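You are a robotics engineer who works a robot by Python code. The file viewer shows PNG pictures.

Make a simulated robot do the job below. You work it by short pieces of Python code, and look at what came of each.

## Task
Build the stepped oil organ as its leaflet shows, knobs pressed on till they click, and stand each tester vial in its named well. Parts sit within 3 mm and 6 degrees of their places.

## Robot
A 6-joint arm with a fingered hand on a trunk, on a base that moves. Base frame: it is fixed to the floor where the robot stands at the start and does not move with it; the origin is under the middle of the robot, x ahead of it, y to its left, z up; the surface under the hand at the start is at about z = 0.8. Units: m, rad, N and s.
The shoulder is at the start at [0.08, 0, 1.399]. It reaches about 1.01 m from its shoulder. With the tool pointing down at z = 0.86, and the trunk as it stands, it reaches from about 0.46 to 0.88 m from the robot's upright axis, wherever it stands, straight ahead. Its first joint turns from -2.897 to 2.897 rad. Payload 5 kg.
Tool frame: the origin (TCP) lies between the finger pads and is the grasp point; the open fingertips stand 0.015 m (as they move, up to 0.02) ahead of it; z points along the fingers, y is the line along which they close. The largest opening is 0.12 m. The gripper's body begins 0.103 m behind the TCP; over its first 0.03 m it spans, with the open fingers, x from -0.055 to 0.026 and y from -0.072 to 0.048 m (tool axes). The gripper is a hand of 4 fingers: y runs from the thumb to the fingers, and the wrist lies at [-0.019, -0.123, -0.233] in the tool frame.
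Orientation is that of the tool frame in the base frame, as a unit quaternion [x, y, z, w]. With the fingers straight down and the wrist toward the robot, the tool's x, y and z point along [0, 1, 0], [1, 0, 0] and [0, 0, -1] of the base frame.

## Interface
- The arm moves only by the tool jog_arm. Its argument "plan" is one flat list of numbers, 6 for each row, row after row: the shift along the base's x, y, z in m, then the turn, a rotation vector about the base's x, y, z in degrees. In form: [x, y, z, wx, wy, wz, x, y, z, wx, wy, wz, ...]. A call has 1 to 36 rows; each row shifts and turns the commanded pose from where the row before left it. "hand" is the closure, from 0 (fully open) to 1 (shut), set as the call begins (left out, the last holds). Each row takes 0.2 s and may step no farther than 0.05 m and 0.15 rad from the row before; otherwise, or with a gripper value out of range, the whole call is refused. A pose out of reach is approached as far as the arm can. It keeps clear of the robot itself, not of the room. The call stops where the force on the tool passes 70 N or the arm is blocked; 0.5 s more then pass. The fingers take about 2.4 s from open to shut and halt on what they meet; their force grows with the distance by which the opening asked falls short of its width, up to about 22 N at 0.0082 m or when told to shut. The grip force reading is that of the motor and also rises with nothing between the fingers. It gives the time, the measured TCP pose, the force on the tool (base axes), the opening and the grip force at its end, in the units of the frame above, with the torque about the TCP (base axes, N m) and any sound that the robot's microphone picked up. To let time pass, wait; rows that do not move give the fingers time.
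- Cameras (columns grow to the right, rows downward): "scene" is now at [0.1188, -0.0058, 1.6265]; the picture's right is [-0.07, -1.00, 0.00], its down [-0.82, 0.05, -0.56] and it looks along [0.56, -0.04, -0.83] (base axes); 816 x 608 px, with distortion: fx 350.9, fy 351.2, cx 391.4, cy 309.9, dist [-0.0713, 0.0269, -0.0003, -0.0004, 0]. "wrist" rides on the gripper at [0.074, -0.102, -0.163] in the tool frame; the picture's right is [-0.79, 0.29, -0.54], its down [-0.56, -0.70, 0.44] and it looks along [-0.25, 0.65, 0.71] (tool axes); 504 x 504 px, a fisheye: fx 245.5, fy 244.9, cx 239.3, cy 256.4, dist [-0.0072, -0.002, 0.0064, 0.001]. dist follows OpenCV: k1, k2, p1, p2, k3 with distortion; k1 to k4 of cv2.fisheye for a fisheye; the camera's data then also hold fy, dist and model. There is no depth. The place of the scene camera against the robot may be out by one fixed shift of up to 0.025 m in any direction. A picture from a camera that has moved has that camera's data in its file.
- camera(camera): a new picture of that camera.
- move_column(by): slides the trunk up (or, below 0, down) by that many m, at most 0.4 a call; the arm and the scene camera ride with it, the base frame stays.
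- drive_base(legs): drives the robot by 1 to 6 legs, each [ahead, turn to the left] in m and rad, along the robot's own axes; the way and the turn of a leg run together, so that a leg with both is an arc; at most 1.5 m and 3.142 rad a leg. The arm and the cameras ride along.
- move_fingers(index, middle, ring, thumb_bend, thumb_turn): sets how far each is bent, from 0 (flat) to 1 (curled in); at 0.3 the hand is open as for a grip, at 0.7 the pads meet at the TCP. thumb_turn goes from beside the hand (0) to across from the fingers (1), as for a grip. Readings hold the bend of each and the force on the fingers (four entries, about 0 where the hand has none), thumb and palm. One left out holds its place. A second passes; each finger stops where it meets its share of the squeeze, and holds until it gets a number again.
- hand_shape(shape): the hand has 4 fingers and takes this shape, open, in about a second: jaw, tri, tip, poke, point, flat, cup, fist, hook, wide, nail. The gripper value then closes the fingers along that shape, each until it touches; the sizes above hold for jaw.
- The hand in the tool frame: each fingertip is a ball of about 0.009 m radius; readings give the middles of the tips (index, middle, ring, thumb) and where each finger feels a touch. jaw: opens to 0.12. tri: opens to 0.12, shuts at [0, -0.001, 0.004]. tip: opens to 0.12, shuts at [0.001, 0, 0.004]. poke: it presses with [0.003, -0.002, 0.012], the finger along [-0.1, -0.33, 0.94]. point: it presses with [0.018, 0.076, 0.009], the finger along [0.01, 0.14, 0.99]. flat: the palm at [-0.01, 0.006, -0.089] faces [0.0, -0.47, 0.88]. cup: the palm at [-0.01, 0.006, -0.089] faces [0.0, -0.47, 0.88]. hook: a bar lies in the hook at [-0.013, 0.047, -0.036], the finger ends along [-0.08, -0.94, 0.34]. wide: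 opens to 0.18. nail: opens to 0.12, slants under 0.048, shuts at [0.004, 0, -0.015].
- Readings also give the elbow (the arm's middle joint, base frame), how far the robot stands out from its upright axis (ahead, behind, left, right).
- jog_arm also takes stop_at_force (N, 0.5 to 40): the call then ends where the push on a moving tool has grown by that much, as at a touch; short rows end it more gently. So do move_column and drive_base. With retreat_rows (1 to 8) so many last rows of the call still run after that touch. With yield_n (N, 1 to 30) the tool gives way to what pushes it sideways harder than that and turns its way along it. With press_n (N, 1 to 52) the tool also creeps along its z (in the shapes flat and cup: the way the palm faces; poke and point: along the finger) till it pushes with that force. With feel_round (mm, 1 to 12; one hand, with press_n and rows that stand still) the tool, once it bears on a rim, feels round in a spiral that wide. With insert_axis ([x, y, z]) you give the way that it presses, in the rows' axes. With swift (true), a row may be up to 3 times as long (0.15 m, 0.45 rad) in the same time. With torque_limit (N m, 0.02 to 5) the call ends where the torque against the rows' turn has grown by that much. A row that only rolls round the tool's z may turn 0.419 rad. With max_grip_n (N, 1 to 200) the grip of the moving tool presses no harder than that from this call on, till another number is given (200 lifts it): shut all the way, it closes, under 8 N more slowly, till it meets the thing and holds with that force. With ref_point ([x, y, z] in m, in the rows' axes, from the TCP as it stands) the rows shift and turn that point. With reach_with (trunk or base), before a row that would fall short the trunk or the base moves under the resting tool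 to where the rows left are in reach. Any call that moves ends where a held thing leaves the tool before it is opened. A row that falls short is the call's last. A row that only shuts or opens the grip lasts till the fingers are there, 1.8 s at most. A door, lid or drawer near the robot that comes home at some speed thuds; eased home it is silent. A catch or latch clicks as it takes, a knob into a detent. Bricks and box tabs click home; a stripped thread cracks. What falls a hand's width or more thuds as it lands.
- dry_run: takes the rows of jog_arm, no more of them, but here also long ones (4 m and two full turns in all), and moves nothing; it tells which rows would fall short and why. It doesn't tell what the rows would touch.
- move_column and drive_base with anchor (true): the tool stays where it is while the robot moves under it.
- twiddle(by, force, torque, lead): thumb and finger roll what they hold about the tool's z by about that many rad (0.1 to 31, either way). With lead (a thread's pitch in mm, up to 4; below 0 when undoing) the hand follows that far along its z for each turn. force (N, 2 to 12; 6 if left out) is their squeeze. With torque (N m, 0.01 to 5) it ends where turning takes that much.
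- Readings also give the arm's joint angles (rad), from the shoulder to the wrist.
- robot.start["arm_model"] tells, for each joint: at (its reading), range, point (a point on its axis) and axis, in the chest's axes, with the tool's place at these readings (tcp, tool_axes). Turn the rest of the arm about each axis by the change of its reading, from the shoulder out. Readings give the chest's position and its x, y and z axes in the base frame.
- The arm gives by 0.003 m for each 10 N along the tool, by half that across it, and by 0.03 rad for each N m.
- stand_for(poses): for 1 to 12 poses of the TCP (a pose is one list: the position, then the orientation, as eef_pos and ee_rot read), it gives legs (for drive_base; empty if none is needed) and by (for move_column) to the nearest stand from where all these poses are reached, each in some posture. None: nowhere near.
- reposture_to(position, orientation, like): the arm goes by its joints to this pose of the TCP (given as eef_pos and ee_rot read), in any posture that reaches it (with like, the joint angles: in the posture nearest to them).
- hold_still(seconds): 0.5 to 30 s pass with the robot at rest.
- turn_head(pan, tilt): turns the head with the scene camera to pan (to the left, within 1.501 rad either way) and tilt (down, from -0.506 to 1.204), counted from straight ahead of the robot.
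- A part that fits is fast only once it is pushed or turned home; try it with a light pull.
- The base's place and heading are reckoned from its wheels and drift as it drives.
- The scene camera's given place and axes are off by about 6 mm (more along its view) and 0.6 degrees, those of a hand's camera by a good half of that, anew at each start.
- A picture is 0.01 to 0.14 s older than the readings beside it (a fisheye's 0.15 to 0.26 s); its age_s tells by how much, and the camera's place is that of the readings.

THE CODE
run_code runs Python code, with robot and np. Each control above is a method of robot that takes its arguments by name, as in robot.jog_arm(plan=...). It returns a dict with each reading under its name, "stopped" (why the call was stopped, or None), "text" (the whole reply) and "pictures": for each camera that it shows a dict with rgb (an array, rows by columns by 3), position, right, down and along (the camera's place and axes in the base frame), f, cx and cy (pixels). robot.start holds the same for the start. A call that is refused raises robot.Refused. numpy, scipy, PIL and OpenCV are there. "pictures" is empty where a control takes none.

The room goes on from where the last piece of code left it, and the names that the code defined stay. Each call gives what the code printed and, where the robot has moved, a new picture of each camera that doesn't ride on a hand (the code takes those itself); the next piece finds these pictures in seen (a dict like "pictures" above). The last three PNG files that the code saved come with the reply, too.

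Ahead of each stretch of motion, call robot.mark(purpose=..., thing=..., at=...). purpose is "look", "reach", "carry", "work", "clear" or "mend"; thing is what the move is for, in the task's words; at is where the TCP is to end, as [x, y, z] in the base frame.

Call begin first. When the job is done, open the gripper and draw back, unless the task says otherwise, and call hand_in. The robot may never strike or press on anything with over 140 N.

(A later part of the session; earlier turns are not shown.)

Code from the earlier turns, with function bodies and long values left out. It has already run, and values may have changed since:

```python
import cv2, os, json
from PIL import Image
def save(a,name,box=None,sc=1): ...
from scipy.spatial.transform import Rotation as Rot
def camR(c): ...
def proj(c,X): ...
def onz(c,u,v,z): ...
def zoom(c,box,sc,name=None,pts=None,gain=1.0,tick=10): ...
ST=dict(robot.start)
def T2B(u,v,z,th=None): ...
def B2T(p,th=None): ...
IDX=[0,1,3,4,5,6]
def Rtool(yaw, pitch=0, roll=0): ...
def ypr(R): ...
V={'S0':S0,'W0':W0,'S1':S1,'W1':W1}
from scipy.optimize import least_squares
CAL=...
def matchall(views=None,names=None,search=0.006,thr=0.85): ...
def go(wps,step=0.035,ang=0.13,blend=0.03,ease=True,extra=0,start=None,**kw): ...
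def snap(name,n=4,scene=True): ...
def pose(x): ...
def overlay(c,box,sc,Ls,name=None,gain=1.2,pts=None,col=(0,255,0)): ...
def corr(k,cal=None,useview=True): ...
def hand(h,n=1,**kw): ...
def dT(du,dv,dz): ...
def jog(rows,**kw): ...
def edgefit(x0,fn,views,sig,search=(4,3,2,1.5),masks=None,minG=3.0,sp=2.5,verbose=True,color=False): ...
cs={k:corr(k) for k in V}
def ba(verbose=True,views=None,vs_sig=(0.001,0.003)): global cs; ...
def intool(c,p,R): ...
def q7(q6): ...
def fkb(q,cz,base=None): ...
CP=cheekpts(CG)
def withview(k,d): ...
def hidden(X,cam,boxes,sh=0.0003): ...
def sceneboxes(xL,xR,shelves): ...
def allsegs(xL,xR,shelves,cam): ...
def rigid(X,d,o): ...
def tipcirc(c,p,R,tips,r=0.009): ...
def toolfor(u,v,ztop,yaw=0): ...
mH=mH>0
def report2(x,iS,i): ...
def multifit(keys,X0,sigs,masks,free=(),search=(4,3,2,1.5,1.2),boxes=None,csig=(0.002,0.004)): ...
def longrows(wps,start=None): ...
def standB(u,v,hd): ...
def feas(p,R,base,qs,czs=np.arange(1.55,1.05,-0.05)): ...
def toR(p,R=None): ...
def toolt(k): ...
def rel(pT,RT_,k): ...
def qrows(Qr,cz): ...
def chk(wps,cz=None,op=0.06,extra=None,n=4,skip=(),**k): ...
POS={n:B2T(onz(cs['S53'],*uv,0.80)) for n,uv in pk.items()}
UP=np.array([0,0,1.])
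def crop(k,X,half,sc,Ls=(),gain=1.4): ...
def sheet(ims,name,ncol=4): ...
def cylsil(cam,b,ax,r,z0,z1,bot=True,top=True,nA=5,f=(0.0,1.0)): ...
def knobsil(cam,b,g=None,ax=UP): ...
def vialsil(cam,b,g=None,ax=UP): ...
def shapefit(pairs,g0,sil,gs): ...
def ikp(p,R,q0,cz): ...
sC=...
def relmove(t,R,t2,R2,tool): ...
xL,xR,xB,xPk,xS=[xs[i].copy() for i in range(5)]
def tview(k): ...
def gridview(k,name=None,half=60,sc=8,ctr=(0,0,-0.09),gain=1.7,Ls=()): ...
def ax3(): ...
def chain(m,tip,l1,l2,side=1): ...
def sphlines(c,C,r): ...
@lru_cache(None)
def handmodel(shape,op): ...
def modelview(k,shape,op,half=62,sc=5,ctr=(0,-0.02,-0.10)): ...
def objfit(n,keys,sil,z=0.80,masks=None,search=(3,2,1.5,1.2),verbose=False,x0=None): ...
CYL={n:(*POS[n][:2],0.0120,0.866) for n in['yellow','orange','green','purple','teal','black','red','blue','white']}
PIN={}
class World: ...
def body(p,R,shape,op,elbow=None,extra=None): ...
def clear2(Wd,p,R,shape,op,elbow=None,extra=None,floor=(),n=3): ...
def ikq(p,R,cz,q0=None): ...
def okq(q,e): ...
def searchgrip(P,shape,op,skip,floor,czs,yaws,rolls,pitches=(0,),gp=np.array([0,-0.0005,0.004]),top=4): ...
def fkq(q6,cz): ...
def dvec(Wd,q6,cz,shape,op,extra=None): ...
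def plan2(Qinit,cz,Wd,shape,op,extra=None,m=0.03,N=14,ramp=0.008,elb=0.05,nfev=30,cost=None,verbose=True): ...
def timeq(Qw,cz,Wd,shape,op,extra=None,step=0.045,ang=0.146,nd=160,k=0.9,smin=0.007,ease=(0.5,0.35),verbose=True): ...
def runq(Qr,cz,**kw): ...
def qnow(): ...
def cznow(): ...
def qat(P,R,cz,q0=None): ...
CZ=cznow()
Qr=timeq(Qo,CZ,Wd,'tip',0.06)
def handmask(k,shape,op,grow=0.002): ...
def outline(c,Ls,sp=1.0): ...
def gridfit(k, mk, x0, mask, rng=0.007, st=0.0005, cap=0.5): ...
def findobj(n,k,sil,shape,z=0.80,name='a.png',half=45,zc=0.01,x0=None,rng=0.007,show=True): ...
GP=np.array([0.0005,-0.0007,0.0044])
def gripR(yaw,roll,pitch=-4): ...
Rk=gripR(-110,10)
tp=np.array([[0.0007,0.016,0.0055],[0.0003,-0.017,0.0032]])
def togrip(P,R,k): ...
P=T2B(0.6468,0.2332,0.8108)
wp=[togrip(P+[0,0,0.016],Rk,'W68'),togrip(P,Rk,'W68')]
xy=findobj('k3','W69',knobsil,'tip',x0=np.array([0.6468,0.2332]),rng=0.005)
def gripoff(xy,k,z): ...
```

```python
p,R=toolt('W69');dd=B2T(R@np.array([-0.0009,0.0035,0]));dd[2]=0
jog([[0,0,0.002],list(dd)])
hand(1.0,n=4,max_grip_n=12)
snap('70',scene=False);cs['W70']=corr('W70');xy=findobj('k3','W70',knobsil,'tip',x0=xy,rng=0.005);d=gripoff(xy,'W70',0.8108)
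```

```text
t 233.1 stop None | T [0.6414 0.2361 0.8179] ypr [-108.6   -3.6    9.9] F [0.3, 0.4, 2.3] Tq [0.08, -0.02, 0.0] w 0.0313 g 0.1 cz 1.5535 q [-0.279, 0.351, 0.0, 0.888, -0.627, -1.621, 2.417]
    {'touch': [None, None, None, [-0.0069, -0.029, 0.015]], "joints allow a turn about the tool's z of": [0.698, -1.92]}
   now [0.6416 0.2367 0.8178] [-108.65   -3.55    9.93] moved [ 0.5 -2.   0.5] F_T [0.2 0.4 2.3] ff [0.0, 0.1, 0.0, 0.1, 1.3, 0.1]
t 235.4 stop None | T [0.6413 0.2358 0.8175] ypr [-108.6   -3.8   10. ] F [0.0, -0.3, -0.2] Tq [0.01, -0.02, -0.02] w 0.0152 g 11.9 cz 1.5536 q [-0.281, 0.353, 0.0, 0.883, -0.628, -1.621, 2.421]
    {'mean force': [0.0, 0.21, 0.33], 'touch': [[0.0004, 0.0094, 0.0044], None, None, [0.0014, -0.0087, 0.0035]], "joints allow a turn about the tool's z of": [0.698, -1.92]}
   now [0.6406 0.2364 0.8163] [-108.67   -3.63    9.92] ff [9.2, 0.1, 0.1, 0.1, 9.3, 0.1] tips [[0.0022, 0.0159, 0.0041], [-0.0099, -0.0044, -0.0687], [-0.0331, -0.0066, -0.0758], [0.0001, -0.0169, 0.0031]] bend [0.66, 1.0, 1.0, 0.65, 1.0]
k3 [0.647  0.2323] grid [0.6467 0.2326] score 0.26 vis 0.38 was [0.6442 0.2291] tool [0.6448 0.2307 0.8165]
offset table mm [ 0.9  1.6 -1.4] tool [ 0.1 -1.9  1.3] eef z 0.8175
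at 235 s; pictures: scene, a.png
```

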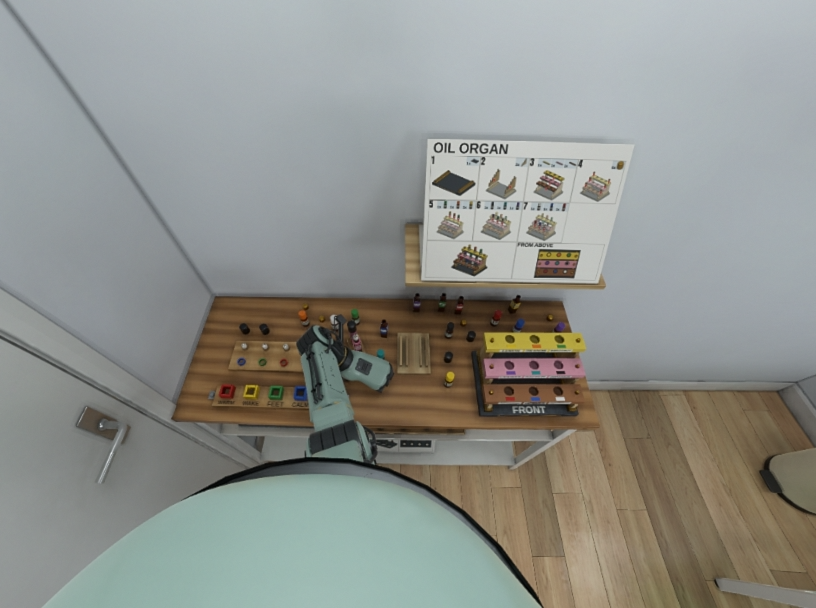

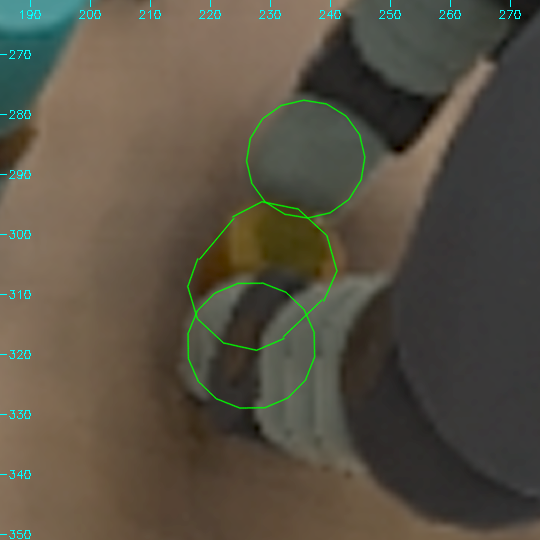

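```python
CYL.pop('k3');Wd=World();CZ=cznow()
p,R=toolt('W70');KAX=R.T@UP;KH=0.0133;KP=np.array([0.001,-0.0003,0.0038])   # grip point, axis (up) in tool frame
def knobextra(): return (np.array([KP-KAX*(KH-0.008)]),np.array([0.010]))
def uprightR(yaw):
    # tool attitude with the held thing upright and the pinch at this yaw
    R=Rtool(yaw,0,0);a=R@KAX;rv=np.cross(a,UP);s=np.linalg.norm(rv)
    return (Rot.from_rotvec(rv/s*np.arcsin(s)).as_matrix() if s>1e-9 else np.eye(3))@R
Rp_=uprightR(-90);print(ypr(Rp_))
Ppin=T2B(*PIN['L1'])+[0,0,KH]
robot.mark(purpose='carry',thing='brass knob',at=[round(float(a),3) for a in toR(Ppin-[0,0,0.009]-Rp_@KP)])
q0=qnow();p0,R0c,_=fkq(q0,CZ)
ql=ikq(p0+[0,0,0.025],R0c,CZ,q7(q0))[0][IDX]
qh=ikq(Ppin+dT(-0.018,0,0.010)-Rp_@KP,Rp_,CZ)[0][IDX]
Qo=plan2([ql,qat(T2B(0.57,0.08,0.92),Rp_,CZ),qh],CZ,Wd,'tip',0.017,knobextra(),m=0.03)
Qr=np.vstack([q0,q0+0.25*(ql-q0),q0+0.6*(ql-q0),timeq(Qo,CZ,Wd,'tip',0.017,knobextra(),ease=(0.6,0.35))])
runq(Qr,CZ)
snap('71');matchall(['S71']);ba(False);save(V['W71']['rgb'],'w.png',sc=2);print(ST['fingertips'],ST['finger forces'])
```

```text
[-89.6843  -3.6346   9.9247]
opt 2.3s 0.139
rows 13 len 0.33 pinL1 12@100%(62) shB 17@100%(62) table 25@0%(62) rack 30@13%(62) yellow 32@55%(0) teal 32@0%(27) q6 -1.72 q4 1.02
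t 239.0 stop None | T [ 0.5537 -0.07    0.9106] ypr [-89.3  -3.8  10. ] F [0.2, 0.9, 0.1] Tq [-0.01, -0.03, 0.03] w 0.0145 g 12.0 cz 1.5536 q [0.511, -0.079, 0.0, 1.719, -0.606, -1.22, 1.286]
    {'touch': [[0.0003, 0.0091, 0.0033], None, None, [0.0021, -0.0084, 0.0035]], "joints allow a turn about the tool's z of": [1.571, -3.665]}
[[0.0025, 0.0152, 0.005], [-0.011, -0.0028, -0.0699], [-0.0341, -0.006, -0.0786], [-0.0002, -0.0157, 0.0021]] [9.6, 0.0, 0.0, 0.1, 9.6, 0.0]
at 239 s; pictures: scene, w.png
```

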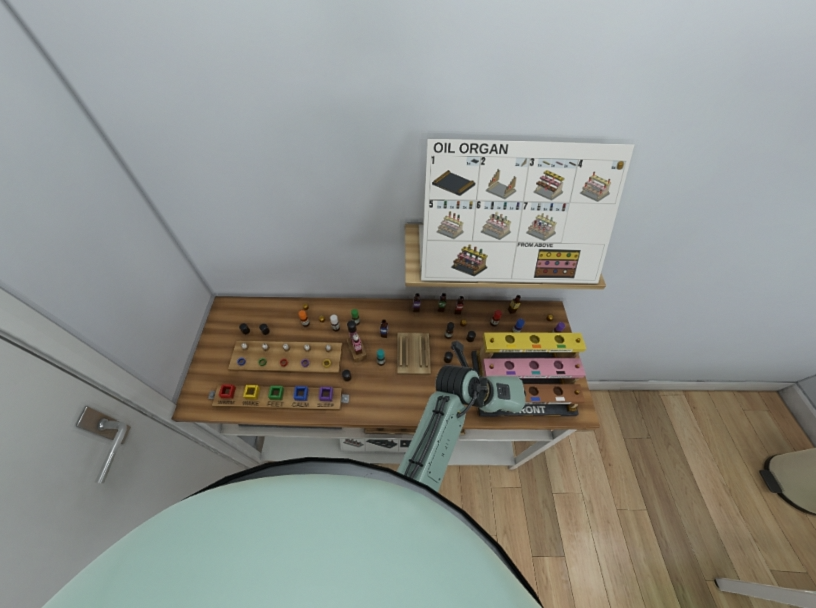

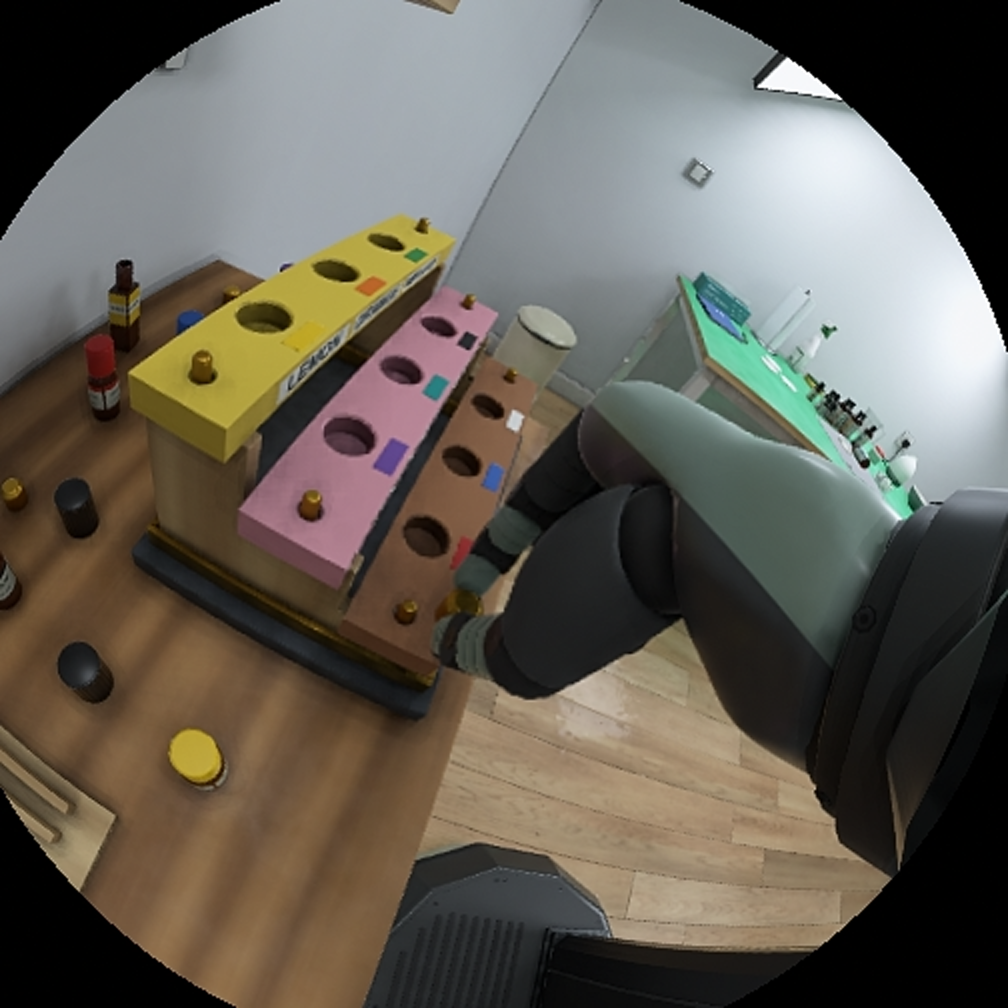

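```python
def setview(k,d):
    # objects were moved by d about the camera to fit; move the camera the other way instead
    c=cs[k];Rd=Rot.from_rotvec(d[3:]).as_matrix();A=Rd.T@camR(c).T;pos=c['position']-Rd.T@d[:3]
    def rr(v):
        c2=withview(k,v);return np.r_[c2['position']-pos,Rot.from_matrix(camR(c2).T@A.T).as_rotvec()]
    v=least_squares(rr,CAL['view'].get(k,np.zeros(6)),x_scale=0.001).x;CAL['view'][k]=v;cs[k]=corr(k)
xYe=np.r_[0.6935,-0.192,0.9568,0,0,0.007];xB[3:5]=0;xPk[3:5]=0;xB[2]=0.8767;xPk[2]=0.9167
m71=handmask('W71','tip',0.015);m71[285:325,212:248]=True
SHV={4:['S68','W71','W66','W68'],3:['S53','S68','W71','W66','W68']}
if 'S68' not in V: V['S68']=dict(seen['scene']) if 0 else None
V.pop('S68',None)
mS71=np.zeros((608,816),bool);mS71[360:520,400:528]=True
SHV={4:['S71','W71','W66','W68']}
sS=[0.001,0.001,0.0005,0.003,0.002,0.005]
cs['W66']=corr('W66')
x,fn=multifit(['S53','S71','W71','W66','W68'],[xL,xR,xB,xPk,xYe],[sC,sC,sS,sS,sS],{'W71':m71,'S71':mS71,'W66':mH,'W68':handmask('W68','tip',0.031)},free=('W71','W66','W68'),csig=(0.003,0.005),search=(4,3,2,1.5,1.2))
for i in(1,2,3): report2(x,1+i,i)
overlay(cs['W71'],(50,90,290,370),4,fn(x,'W71'),'a.png',gain=1.3)
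```

```text
edgefit n 3907 med 0.2 inl 0.85
0 [ 0.6335 -0.0728  0.8221] [-0.13  0.03 -0.27]
1 [ 0.6355 -0.3103  0.8207] [ 0.19  0.   -0.64]
2 [ 0.5755 -0.1916  0.8767] [ 0.06 -0.16  0.11]
3 [ 0.6335 -0.191   0.9174] [ 0.02 -1.43  0.54]
4 [ 0.6925 -0.1918  0.957 ] [ 0.04 -0.31  0.46]
5 [ 0.0004 -0.0013 -0.0003] [-0.12 -0.28  0.2 ]
6 [0.0012 0.0007 0.0008] [ 0.13 -0.02 -0.04]
7 [ 0.0005  0.0008 -0.0013] [-0.57 -0.55 -0.62]
L pin top [ 0.5751 -0.0723  0.8864] hole [ 0.5753 -0.0736  0.8588] pin-hole mm [-0.2  1.3 27.6]
R pin top [ 0.577  -0.3098  0.885 ] hole [ 0.5758 -0.3096  0.8586] pin-hole mm [ 1.2 -0.2 26.4]
L pin top [ 0.6339 -0.0725  0.9264] hole [ 0.6329 -0.073   0.8995] pin-hole mm [ 1.   0.5 26.9]
R pin top [ 0.6358 -0.3106  0.925 ] hole [ 0.6351 -0.309   0.8994] pin-hole mm [ 0.7 -1.6 25.6]
L pin top [ 0.6927 -0.0727  0.9663] hole [ 0.6917 -0.0738  0.9391] pin-hole mm [ 1.   1.1 27.2]
R pin top [ 0.6946 -0.3114  0.965 ] hole [ 0.6936 -0.3098  0.9389] pin-hole mm [ 1.  -1.6 26.1]
at 239 s; pictures: a.png
```

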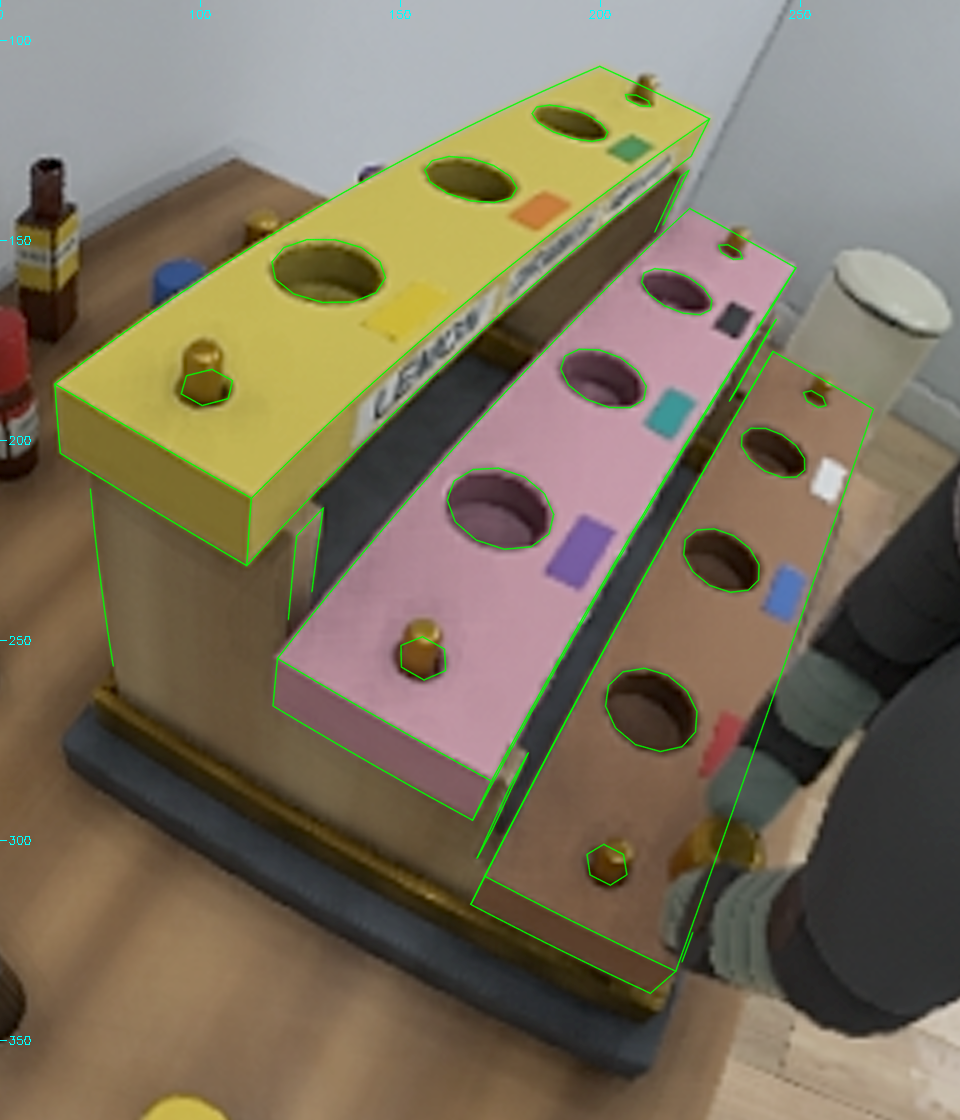

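```python
xs=x.reshape(-1,6);xL,xR,xB,xPk,xYe=[xs[i].copy() for i in range(5)]
for k,d in zip(('W71','W66','W68'),xs[5:]): setview(k,d)
def pinsil2(cam,b): return cylsil(cam,b,UP,0.0034,0.0,0.0086,bot=False,nA=4)
SHZ={'1':0.8767,'2':0.9170,'3':0.9570}
for s_,xx in(('L',xL),('R',xR)):
    t,R=pose(xx)
    for i in(1,2,3): PIN[s_+str(i)]=np.r_[B2T(t+R@CP['p%dt'%i])[:2],SHZ[str(i)]+0.009]
ims=[]
for pn in PIN:
    o=[]
    for k in('W71','W66'):
        z=SHZ[pn[1]];m=np.zeros((504,504),bool)
        xg,sc,fr=gridfit(k,lambda x:pinsil2(cs[k]['position'],T2B(x[0],x[1],z)),PIN[pn][:2],m,0.002,0.00025)
        o.append(xg);ims.append(crop(k,T2B(*xg,z+0.004),10,10,pinsil2(cs[k]['position'],T2B(*xg,z))))
    print(pn,PIN[pn][:2].round(4),np.round(o,4).tolist())
sheet(ims,'a.png',6)
p,R=toolt('W71');c=cs['W71'];kb=p+R@(KP-KAX*KH)
Image.fromarray(crop('W71',p+R@KP,30,12,knobsil(c['position'],kb,ax=R@KAX)+tipcirc(c,p,R,ST['fingertips'][::3]),gain=1.8)).save('b.png');print(B2T(kb))
```

```text
L1 [ 0.5751 -0.0723] [[0.5761, -0.0726], [0.5733, -0.0733]]
L2 [ 0.6339 -0.0725] [[0.6341, -0.0725], [0.6336, -0.0725]]
L3 [ 0.6927 -0.0727] [[0.6934, -0.0742], [0.6922, -0.0725]]
R1 [ 0.577  -0.3098] [[0.575, -0.3093], [0.578, -0.3086]]
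R2 [ 0.6358 -0.3106] [[0.6343, -0.3086], [0.6343, -0.3086]]
R3 [ 0.6946 -0.3114] [[0.6926, -0.3097], [0.6938, -0.3112]]
[ 0.5558 -0.0727  0.8946]
at 239 s; pictures: a.png, b.png
```

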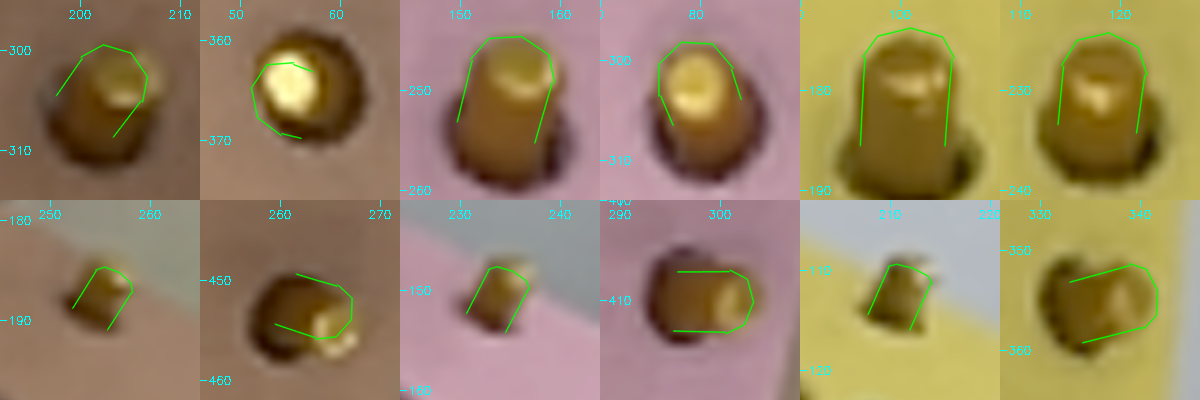

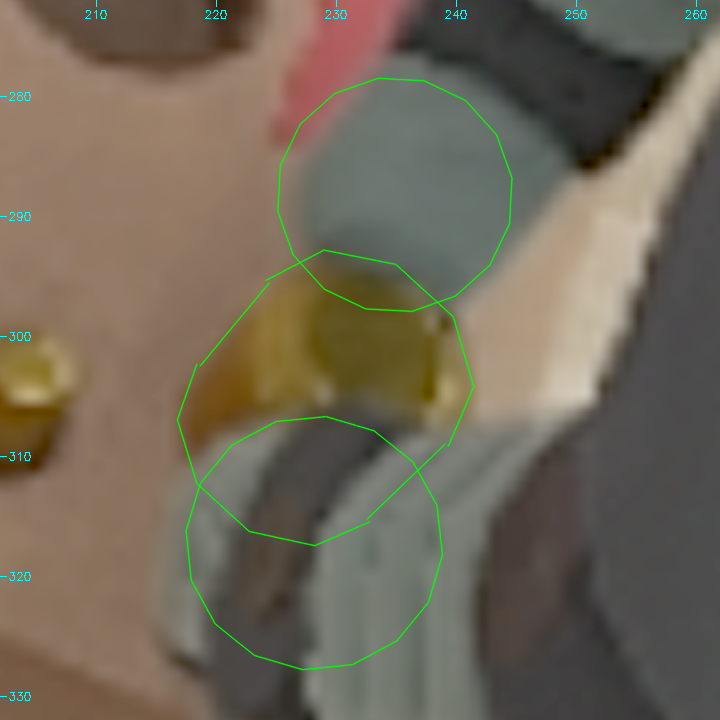

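```python
print(B2T(onz(cs['W71'],204.3,302.8,0.8857)))
PIN['L1'][:2]=[0.5753,-0.0729]
def organcam(k,mask,search=(4,3,2,1.5,1.2),name=None):
    c=cs[k]=corr(k);sh=[xB,xPk,xYe];B=sceneboxes(xL,xR,sh);A=allsegs(xL,xR,sh,c['position']);A=A[~(hidden(A[:,0],c['position'],B)|hidden(A[:,1],c['position'],B))]
    d=edgefit(np.zeros(6),lambda x,kk:rigid(A,x,c['position']),{k:c},[0.003]*3+[0.005]*3,search=search,masks={k:mask},sp=2.0)
    setview(k,d);print(k,'cam shift',(B2T(d[:3])*1000).round(1),np.degrees(d[3:]).round(2));return A
def knobbottom(k):
    p,R=toolt(k);return B2T(p+R@(KP-KAX*KH))
d=PIN['L1']+[0,0,0.003]-knobbottom('W71');print(d)
jog([d*[0.25,0.25,0],d*[0.45,0.45,0.3],d*[0.3,0.3,0.7],[0,0,0]])
snap('72',scene=False);cs['W72']=corr('W72');mk=handmask('W72','tip',0.015);mk[288:325,212:246]=True
A=organcam('W72',mk);print('pin-knob',((PIN['L1']-knobbottom('W72'))*1000).round(1))
p,R=toolt('W72');overlay(cs['W72'],(130,200,290,370),6,list(A)+knobsil(cs['W72']['position'],p+R@(KP-KAX*KH),ax=R@KAX),'a.png',gain=1.5)
```

```text
[ 0.5751 -0.073   0.8857]
[ 0.0195 -0.0002 -0.0059]
t 240.3 stop None | T [ 0.5738 -0.0687  0.9056] ypr [-89.3  -3.8  10. ] F [0.5, -0.3, 1.2] Tq [0.0, -0.04, 0.01] w 0.0145 g 12.4 cz 1.5536 q [0.487, -0.035, 0.0, 1.656, -0.62, -1.218, 1.318]
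    {'touch': [[0.0022, 0.0094, 0.0043], None, None, [0.0011, -0.0084, 0.0035]], "joints allow a turn about the tool's z of": [1.92, -3.84]}
   now [ 0.5722 -0.0694  0.905 ] [-89.37  -3.81   9.85] moved [18.4  0.  -5.9] F_T [ 0.5 -0.2  1.2] ff [9.6, 0.1, 0.0, 0.1, 9.6, 0.0]
edgefit n 999 med 0.29 inl 0.82
W72 cam shift [-1.  -0.9  0.3] [ 0.05 -0.13  0.12]
pin-knob [-1.1  0.7 -2.5]
at 240 s; pictures: scene, a.png
```

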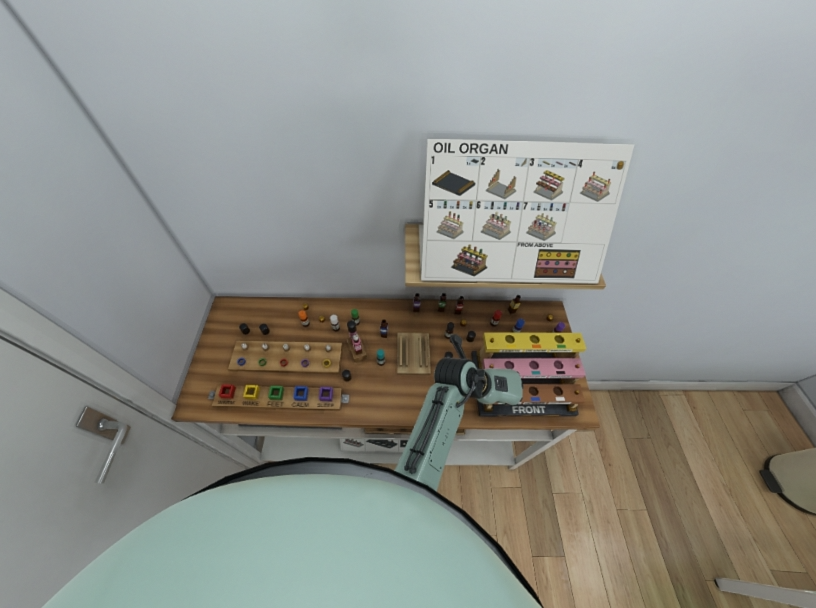

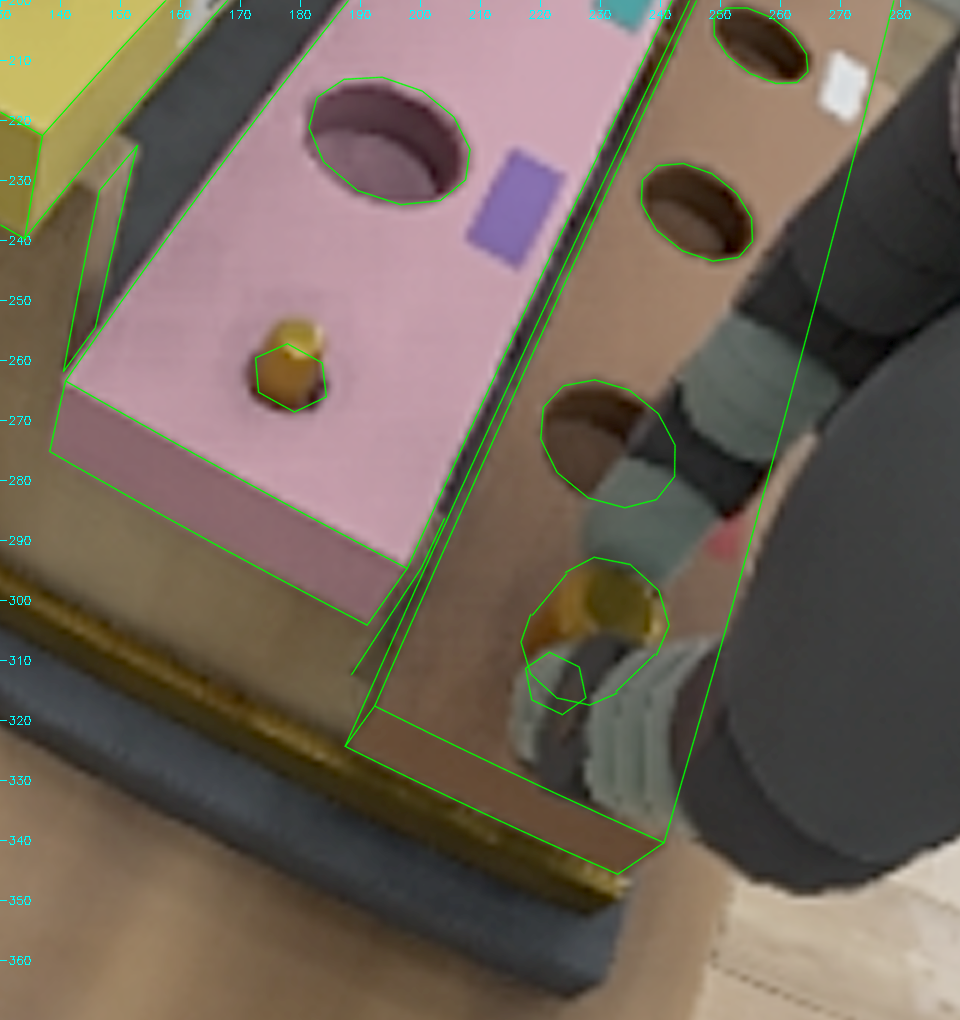

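```python
import inspect
Image.fromarray(V['W72']['rgb']).resize((1008,1008),Image.BICUBIC).save('a.png')
s=robot.camera(camera='scene')['pictures']['scene'];Image.fromarray(s['rgb']).resize((1224,912),Image.BICUBIC).save('b.png')
print(knobbottom('W72'),PIN['L1'])
```

```text
[ 0.5764 -0.0736  0.8882] [ 0.5753 -0.0729  0.8857]
at 240 s; pictures: a.png, b.png
```

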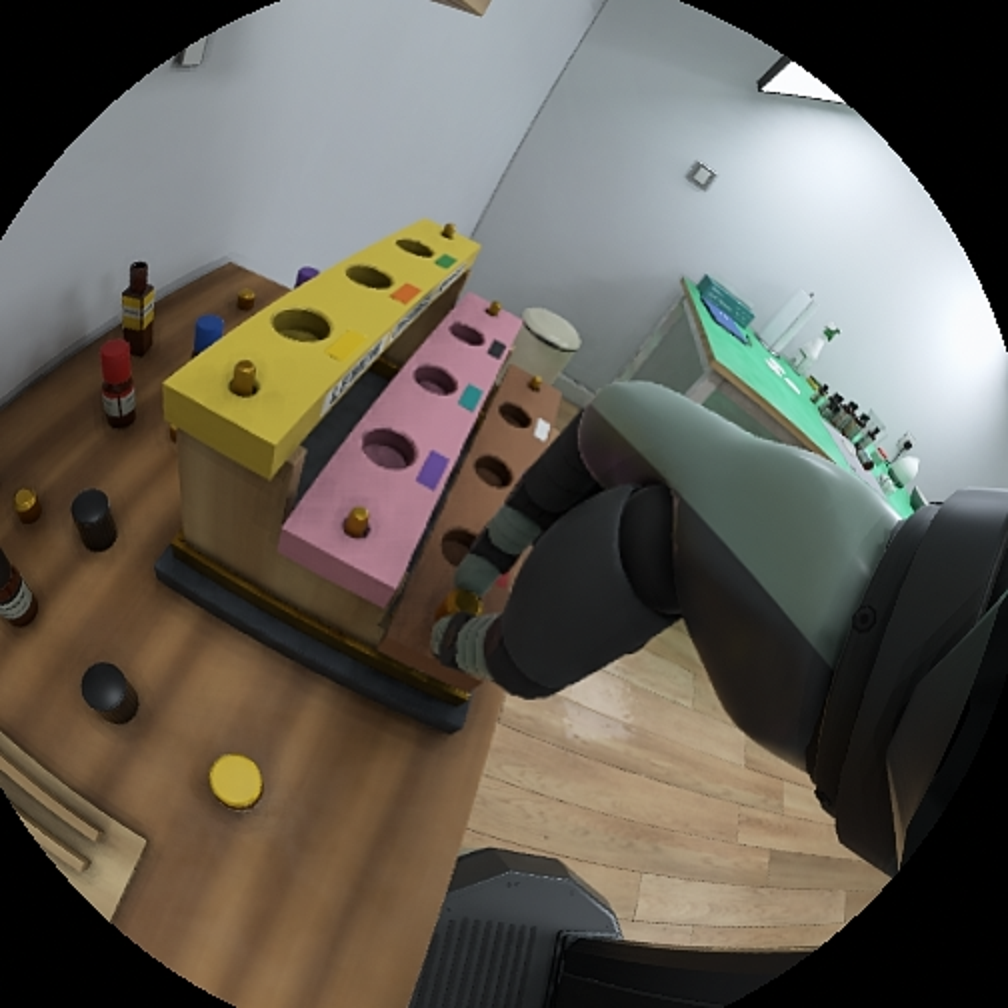

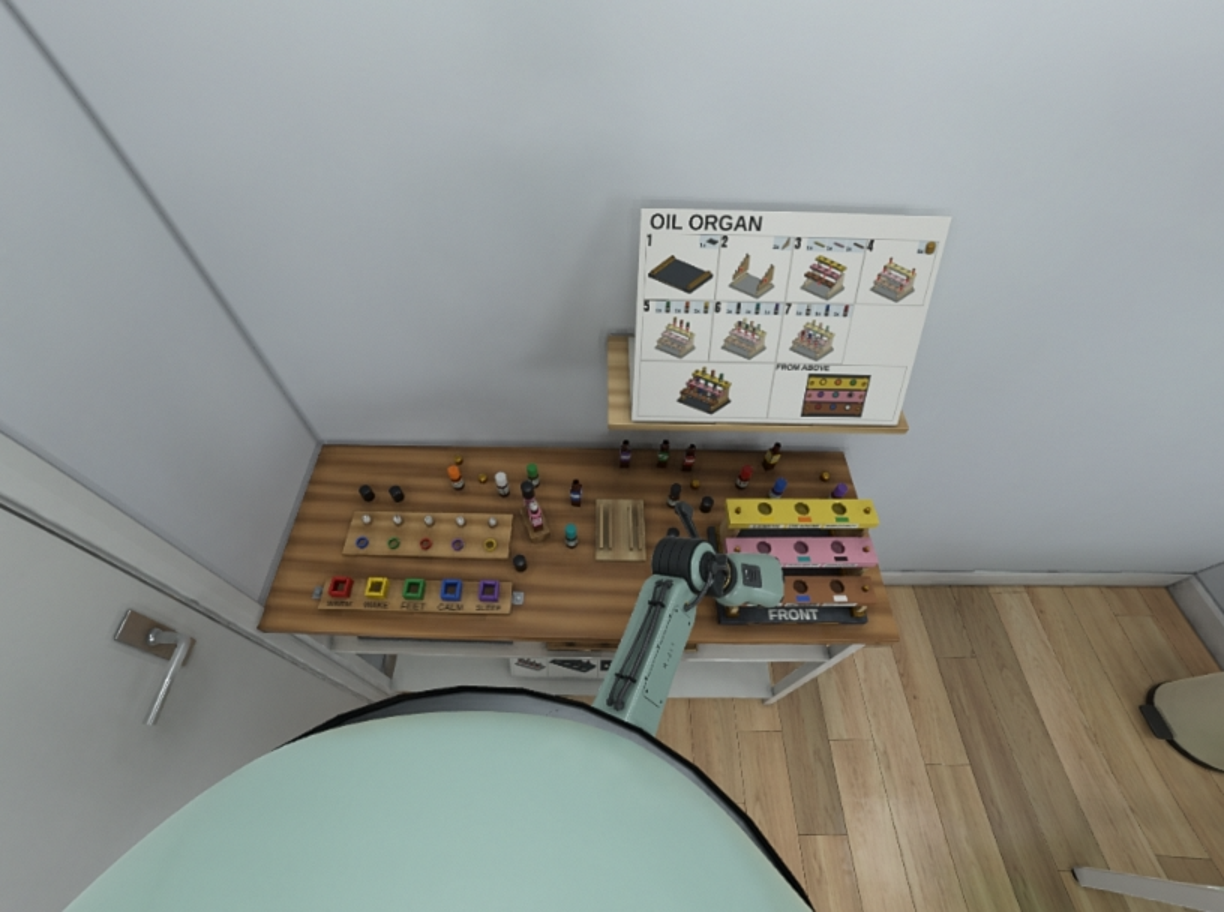

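```python
robot.mark(purpose='carry',thing='brass knob',at=[0.551,-0.170,0.894])
r=jog([[-0.0011,0.0007,-0.0005]]+[[0,0,-0.002]]*6,stop_at_force=3,max_grip_n=20)
print(r['text'][:400])
snap('73');cs['W73']=corr('W73')
Image.fromarray(zoom(V['W73'],(180,255,290,365),8,gain=1.5)).save('a.png')
```

```text
t 242.3 stop stopped in row 7: the force on the tool changed by as much as was asked; the commanded pose now lies on the row's line, as far along as the tool got | T [ 0.5736 -0.0674  0.8953] ypr [-89.3  -3.8   9.9] F [0.9, 1.2, 0.0] Tq [0.07, -0.04, 0.03] w 0.0145 g 20.2 cz 1.5535 q [0.487, -0.035, 0.0, 1.628, -0.625, -1.197, 1.335]
    {'touch': [[0.0015, 0.0086, 0.0044], None, None, [0.0022, -0.0077, 0.0036]], "joints allow a turn about the tool's z of": [1.92, -3.84], 'heard': 'snap', 'stopped in row 7': "the force on the tool changed by as much as was asked; the commanded pose now lies on the row's line, as far along as the tool got"}
   now [ 0.5722 -0.0689  0.8959] [-89.38  -3.78   9.84] moved [-0.   0.5 -9. ] F_T [0.7 1.3 0. ] ff [17.3, 0.1, 0.0, 0.0, 18.3, 0.0]
time_s: 242.3
eef_pos: [0.552, -0.1698, 0.8953]
ee_rot: [0.992, -0.087, 0.083, 0.04]
ft_force: [0.9, 1.2, 0.0]
wrist_torque: [0.07, -0.04, 0.03]
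gripper_width: 0.0145
gripper_force: 20.2
shape: tip
bend: [0.66, 1.0, 1.0, 0.65, 1.0]
finger forces: [17.3, 0.1, 0.0, 0.0, 18.3, 0.0]
fingertips: [[0.0025, 0.0147, 0.005], [-0.0109, -0.0027, -0.069], [-0.0342, -0.0048, -0.078], [-0.0001, -0.0149, 0.0029]
at 242 s; pictures: scene, a.png
```

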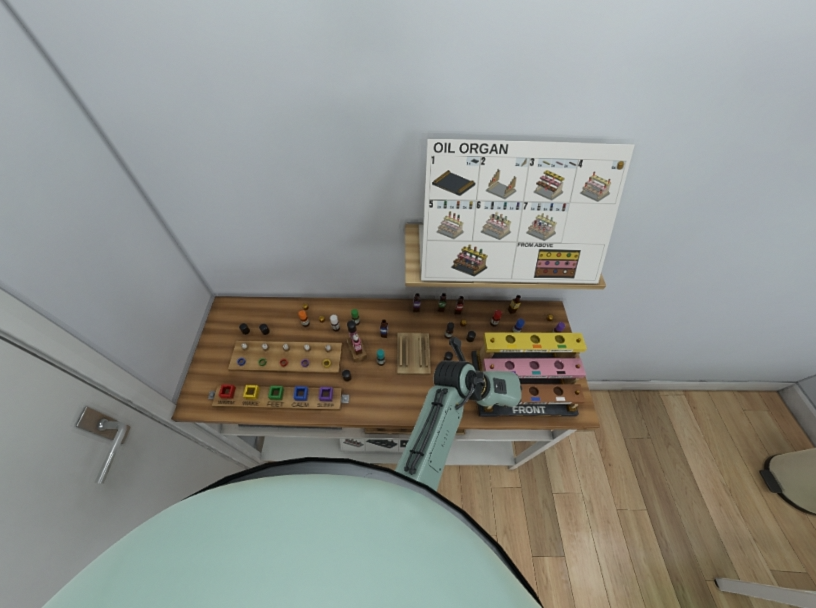

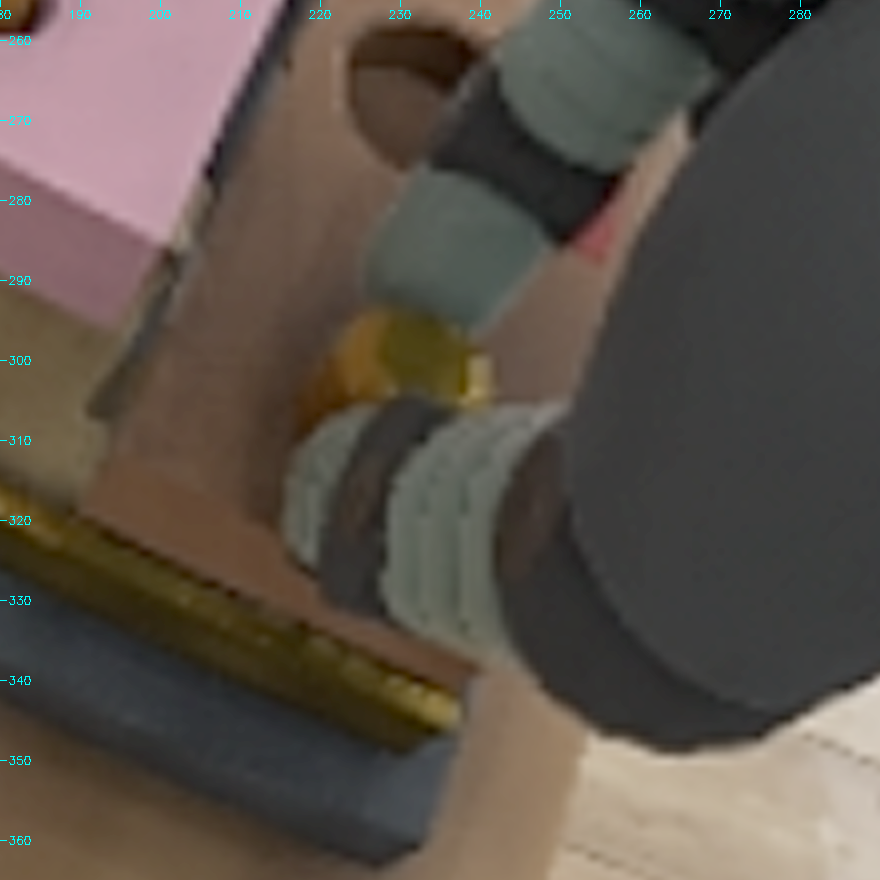

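```python
robot.mark(purpose='work',thing='brass knob',at=[0.552,-0.170,0.894])
r=jog([[0,0,-0.001]]*3,stop_at_force=8)
r=jog([[0,0,0.001]]*6,stop_at_force=float(max(3,r['ft_force'][2]+3)))
```

```text
t 243.3 stop None | T [ 0.5701 -0.0699  0.8946] ypr [-89.2  -3.8  10.2] F [-0.8, 1.6, 4.1] Tq [0.06, 0.02, -0.01] w 0.0148 g 20.0 cz 1.5536 q [0.489, -0.035, 0.0, 1.625, -0.625, -1.19, 1.337]
    {'touch': [[0.002, 0.0092, 0.0043], None, None, [0.0025, -0.0084, 0.0036]], "joints allow a turn about the tool's z of": [1.92, -3.84]}
   now [ 0.5723 -0.0686  0.8949] [-89.36  -3.77  10.01] moved [ 0.1  0.2 -1. ] F_T [-1.1  1.4  4.1] ff [18.0, 0.0, 0.0, 0.0, 19.7, 0.0]
t 244.9 stop None | T [ 0.572  -0.0687  0.8977] ypr [-89.3  -3.8  10. ] F [0.7, 1.0, -3.9] Tq [0.06, 0.0, 0.02] w 0.0145 g 19.6 cz 1.552 q [0.489, -0.035, 0.0, 1.634, -0.623, -1.201, 1.33]
    {'touch': [[0.0021, 0.0097, 0.0039], None, None, [0.0023, -0.0084, 0.0028]], "joints allow a turn about the tool's z of": [1.92, -3.84]}
   now [ 0.5727 -0.0691  0.8959] [-89.37  -3.59   9.81] moved [ 0.4 -0.5  0.9] F_T [ 0.5  1.1 -3.9] ff [17.1, 0.0, 0.0, 0.1, 17.5, 0.0]
at 245 s; pictures: scene
```

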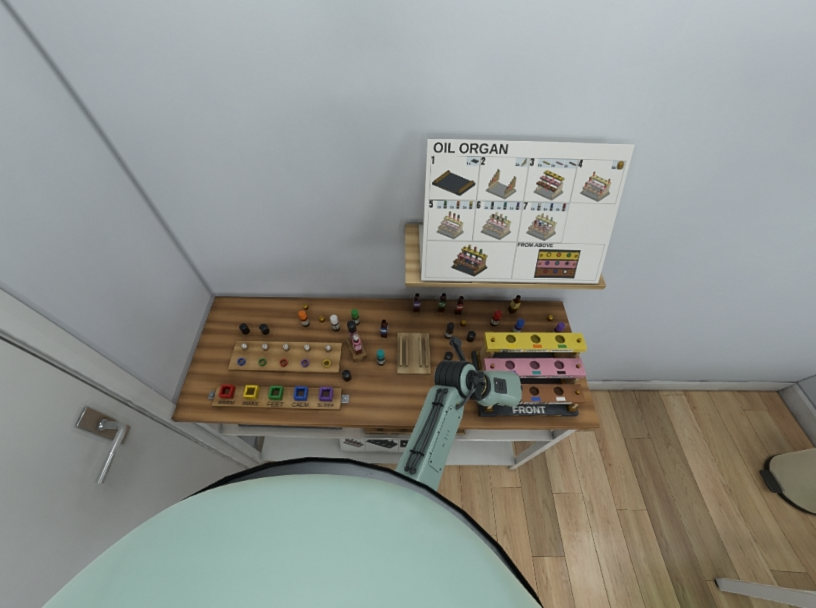

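```python
CYL['pinL1']=(PIN['L1'][0],PIN['L1'][1],0.009,0.8767+0.017)
def knobP(n,z=0.8135): return T2B(POS[n][0],POS[n][1],z)
def seatP(pin): return T2B(PIN[pin][0],PIN[pin][1],PIN[pin][2]-0.009+0.0135)
def Rfor(yaw,Rpick):
    a=Rpick.T@UP;R=Rtool(yaw,0,0);b=R@a;rv=np.cross(b,UP);s=np.linalg.norm(rv)
    return (Rot.from_rotvec(rv/s*np.arcsin(s)).as_matrix() if s>1e-9 else np.eye(3))@R
def evalpose(P,R,cz,shape,op,skip,floor=(),q0=None,gp=None):
    gp=GP if gp is None else gp
    p=P-R@gp;q,e=ikq(p,R,cz,q0)
    if not okq(q,e): return None
    mm,s=clear2(World(skip),p,R,shape,op,fkb(q,cz)[2][3],floor=floor);return mm,s,q
for n,(yaw,roll),pin,yl in [('k2',(12,-3),'L2',(-110,-100,-90,-80,-70,-60)),('k1',(100,-20),'L3',(-20,0,20,40,60))]:
    Rp=gripR(yaw,roll)
    for cz in (1.45,1.40,1.35,1.30):
        a=evalpose(knobP(n),Rp,cz,'tip',0.032,(n,),('table',));print(n,cz,a and (a[1],a[2].round(2)))
        for y in yl:
            b=evalpose(seatP(pin),Rfor(y,Rp),cz,'tip',0.03,('pin'+pin,),({'1':'shB','2':'shP','3':'shY'}[pin[1]],));print('    ',pin,y,b and (b[1],b[2].round(2)))
```

```text
k2 1.45 ('white 16(19) board 29(30) table 34(27)', array([-0.25,  0.51,  0.  ,  0.97, -0.17, -0.77,  0.18]))
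     L2 -110 ('wshelf 5(51) shY 15(29) chL3 19(27)', array([ 0.37,  0.37,  0.  ,  1.54, -0.76, -1.89,  1.35]))
     L2 -100 ('wshelf 5(51) shY 21(29) chL3 23(27)', array([ 0.38,  0.31,  0.  ,  1.63, -0.74, -1.8 ,  1.2 ]))
     L2 -90 ('wshelf 14(51) shY 18(3) chL3 25(0)', array([ 0.39,  0.26,  0.  ,  1.71, -0.7 , -1.71,  1.05]))
     L2 -80 ('shY 11(3) chL3 22(0) chL2 28(27)', array([ 0.42,  0.2 ,  0.  ,  1.78, -0.63, -1.61,  0.89]))
     L2 -70 ('shY 5(3) chL3 18(0) chL2 27(27)', array([ 0.45,  0.16,  0.  ,  1.84, -0.55, -1.51,  0.72]))
     L2 -60 ('shY -0(3) chL3 14(0) chL2 26(27)', array([ 0.49,  0.13,  0.  ,  1.88, -0.44, -1.43,  0.54]))
k2 1.4 ('white 16(19) board 29(30) table 34(27)', array([-0.25,  0.49,  0.  ,  1.15, -0.15, -0.93,  0.14]))
     L2 -110 None
     L2 -100 ('wshelf 5(51) shY 21(29) chL3 23(27)', array([ 0.38,  0.35,  0.  ,  1.72, -0.77, -1.9 ,  1.1 ]))
     L2 -90 ('wshelf 14(51) shY 18(3) chL3 25(0)', array([ 0.39,  0.3 ,  0.  ,  1.8 , -0.71, -1.81,  0.96]))
     L2 -80 ('shY 11(3) chL3 22(0) chL2 28(27)', array([ 0.42,  0.25,  0.  ,  1.87, -0.64, -1.72,  0.81]))
     L2 -70 ('shY 5(3) chL3 18(0) chL2 27(27)', array([ 0.45,  0.21,  0.  ,  1.93, -0.55, -1.63,  0.65]))
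     L2 -60 ('shY -0(3) chL3 14(0) chL2 26(27)', array([ 0.49,  0.17,  0.  ,  1.98, -0.43, -1.56,  0.48]))
k2 1.35 ('white 16(19) board 29(30) table 34(27)', array([-0.25,  0.49,  0.  ,  1.29, -0.13, -1.08,  0.12]))
     L2 -110 None
     L2 -100 None
     L2 -90 ('wshelf 14(51) shY 18(3) chL3 25(0)', array([ 0.39,  0.35,  0.  ,  1.88, -0.74, -1.91,  0.86]))
     L2 -80 ('shY 11(3) chL3 22(0) chL2 28(27)', array([ 0.42,  0.31,  0.  ,  1.95, -0.66, -1.83,  0.72]))
     L2 -70 ('shY 5(3) chL3 18(0) chL2 27(27)', array([ 0.45,  0.27,  0.  ,  2.01, -0.56, -1.75,  0.58]))
     L2 -60 ('shY -0(3) chL3 14(0) chL2 26(27)', array([ 0.49,  0.24,  0.  ,  2.06, -0.43, -1.69,  0.42]))
k2 1.3 ('white 16(19) board 29(30) table 34(27)', array([-0.25,  0.51,  0.  ,  1.4 , -0.13, -1.21,  0.1 ]))
     L2 -110 None
     L2 -100 None
     L2 -90 None
     L2 -80 ('shY 11(3) chL3 22(0) chL2 28(27)', array([ 0.42,  0.38,  0.  ,  2.01, -0.69, -1.94,  0.63]))
     L2 -70 ('shY 5(3) chL3 18(0) chL2 27(27)', array([ 0.45,  0.35,  0.  ,  2.07, -0.57, -1.87,  0.5 ]))
     L2 -60 ('shY -0(3) chL3 14(0) chL2 26(27)', array([ 0.49,  0.32,  0.  ,  2.12, -0.45, -1.82,  0.36]))
k1 1.45 None
     L3 -20 ('chL3 23(27) wshelf 31(37) shY 34(27)', array([ 0.5 ,  0.22,  0.  ,  1.86, -0.23, -1.32, -0.22]))
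     L3 0 ('chL3 23(27) wshelf 29(37) shY 34(3)', array([ 0.62,  0.2 ,  0.  ,  1.88,  0.11, -1.3 , -0.64]))
     L3 20 ('chL3 23(27) wshelf 29(37) shY 33(3)', array([ 0.73,  0.25,  0.  ,  1.82,  0.43, -1.4 , -1.05]))
     L3 40 ('chL3 24(27) wshelf 30(37) shY 34(27)', array([ 0.8 ,  0.33,  0.  ,  1.69,  0.66, -1.56, -1.39]))
     L3 60 ('chL3 26(27) wshelf 32(37) shY 33(30)', array([ 0.84,  0.45,  0.  ,  1.51,  0.79, -1.74, -1.7 ]))
k1 1.4 None
     L3 -20 ('chL3 23(27) wshelf 31(37) shY 34(27)', array([ 0.5 ,  0.27,  0.  ,  1.94, -0.22, -1.46, -0.25]))
     L3 0 ('chL3 23(27) wshelf 29(37) shY 34(3)', array([ 0.62,  0.26,  0.  ,  1.96,  0.11, -1.44, -0.63]))
     L3 20 ('chL3 23(27) wshelf 29(37) shY 33(3)', array([ 0.73,  0.3 ,  0.  ,  1.9 ,  0.42, -1.52, -0.99]))
     L3 40 ('chL3 24(27) wshelf 30(37) shY 34(27)', array([ 0.8 ,  0.38,  0.  ,  1.77,  0.66, -1.66, -1.31]))
     L3 60 ('chL3 26(27) wshelf 32(37) shY 33(30)', array([ 0.84,  0.49,  0.  ,  1.59,  0.81, -1.83, -1.61]))
k1 1.35 None
     L3 -20 ('chL3 23(27) wshelf 31(37) shY 34(27)', array([ 0.5 ,  0.34,  0.  ,  2.01, -0.22, -1.59, -0.28]))
     L3 0 ('chL3 23(27) wshelf 29(37) shY 34(3)', array([ 0.62,  0.33,  0.  ,  2.03,  0.11, -1.58, -0.61]))
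     L3 20 ('chL3 23(27) wshelf 29(37) shY 33(3)', array([ 0.73,  0.37,  0.  ,  1.97,  0.42, -1.64, -0.93]))
     L3 40 ('chL3 24(27) wshelf 30(37) shY 34(27)', array([ 0.8 ,  0.44,  0.  ,  1.84,  0.67, -1.76, -1.23]))
     L3 60 ('chL3 26(27) wshelf 32(37) shY 33(30)', array([ 0.84,  0.54,  0.  ,  1.66,  0.84, -1.91, -1.52]))
k1 1.3 ('wall 16(22) pk1 19(51) orange 25(7)', array([-0.11,  0.99,  0.  ,  0.47,  0.77, -1.2 , -1.85]))
     L3 -20 ('chL3 23(27) wshelf 31(37) shY 34(27)', array([ 0.5 ,  0.43,  0.  ,  2.06, -0.22, -1.72, -0.31]))
     L3 0 ('chL3 23(27) wshelf 29(37) shY 34(3)', array([ 0.62,  0.42,  0.  ,  2.08,  0.11, -1.71, -0.6 ]))
     L3 20 ('chL3 23(27) wshelf 29(37) shY 33(3)', array([ 0.73,  0.45,  0.  ,  2.02,  0.43, -1.76, -0.88]))
     L3 40 ('chL3 24(27) wshelf 30(37) shY 34(27)', array([ 0.8 ,  0.52,  0.  ,  1.89,  0.69, -1.86, -1.15]))
     L3 60 None
at 245 s; pictures: none, as the robot has not moved
```

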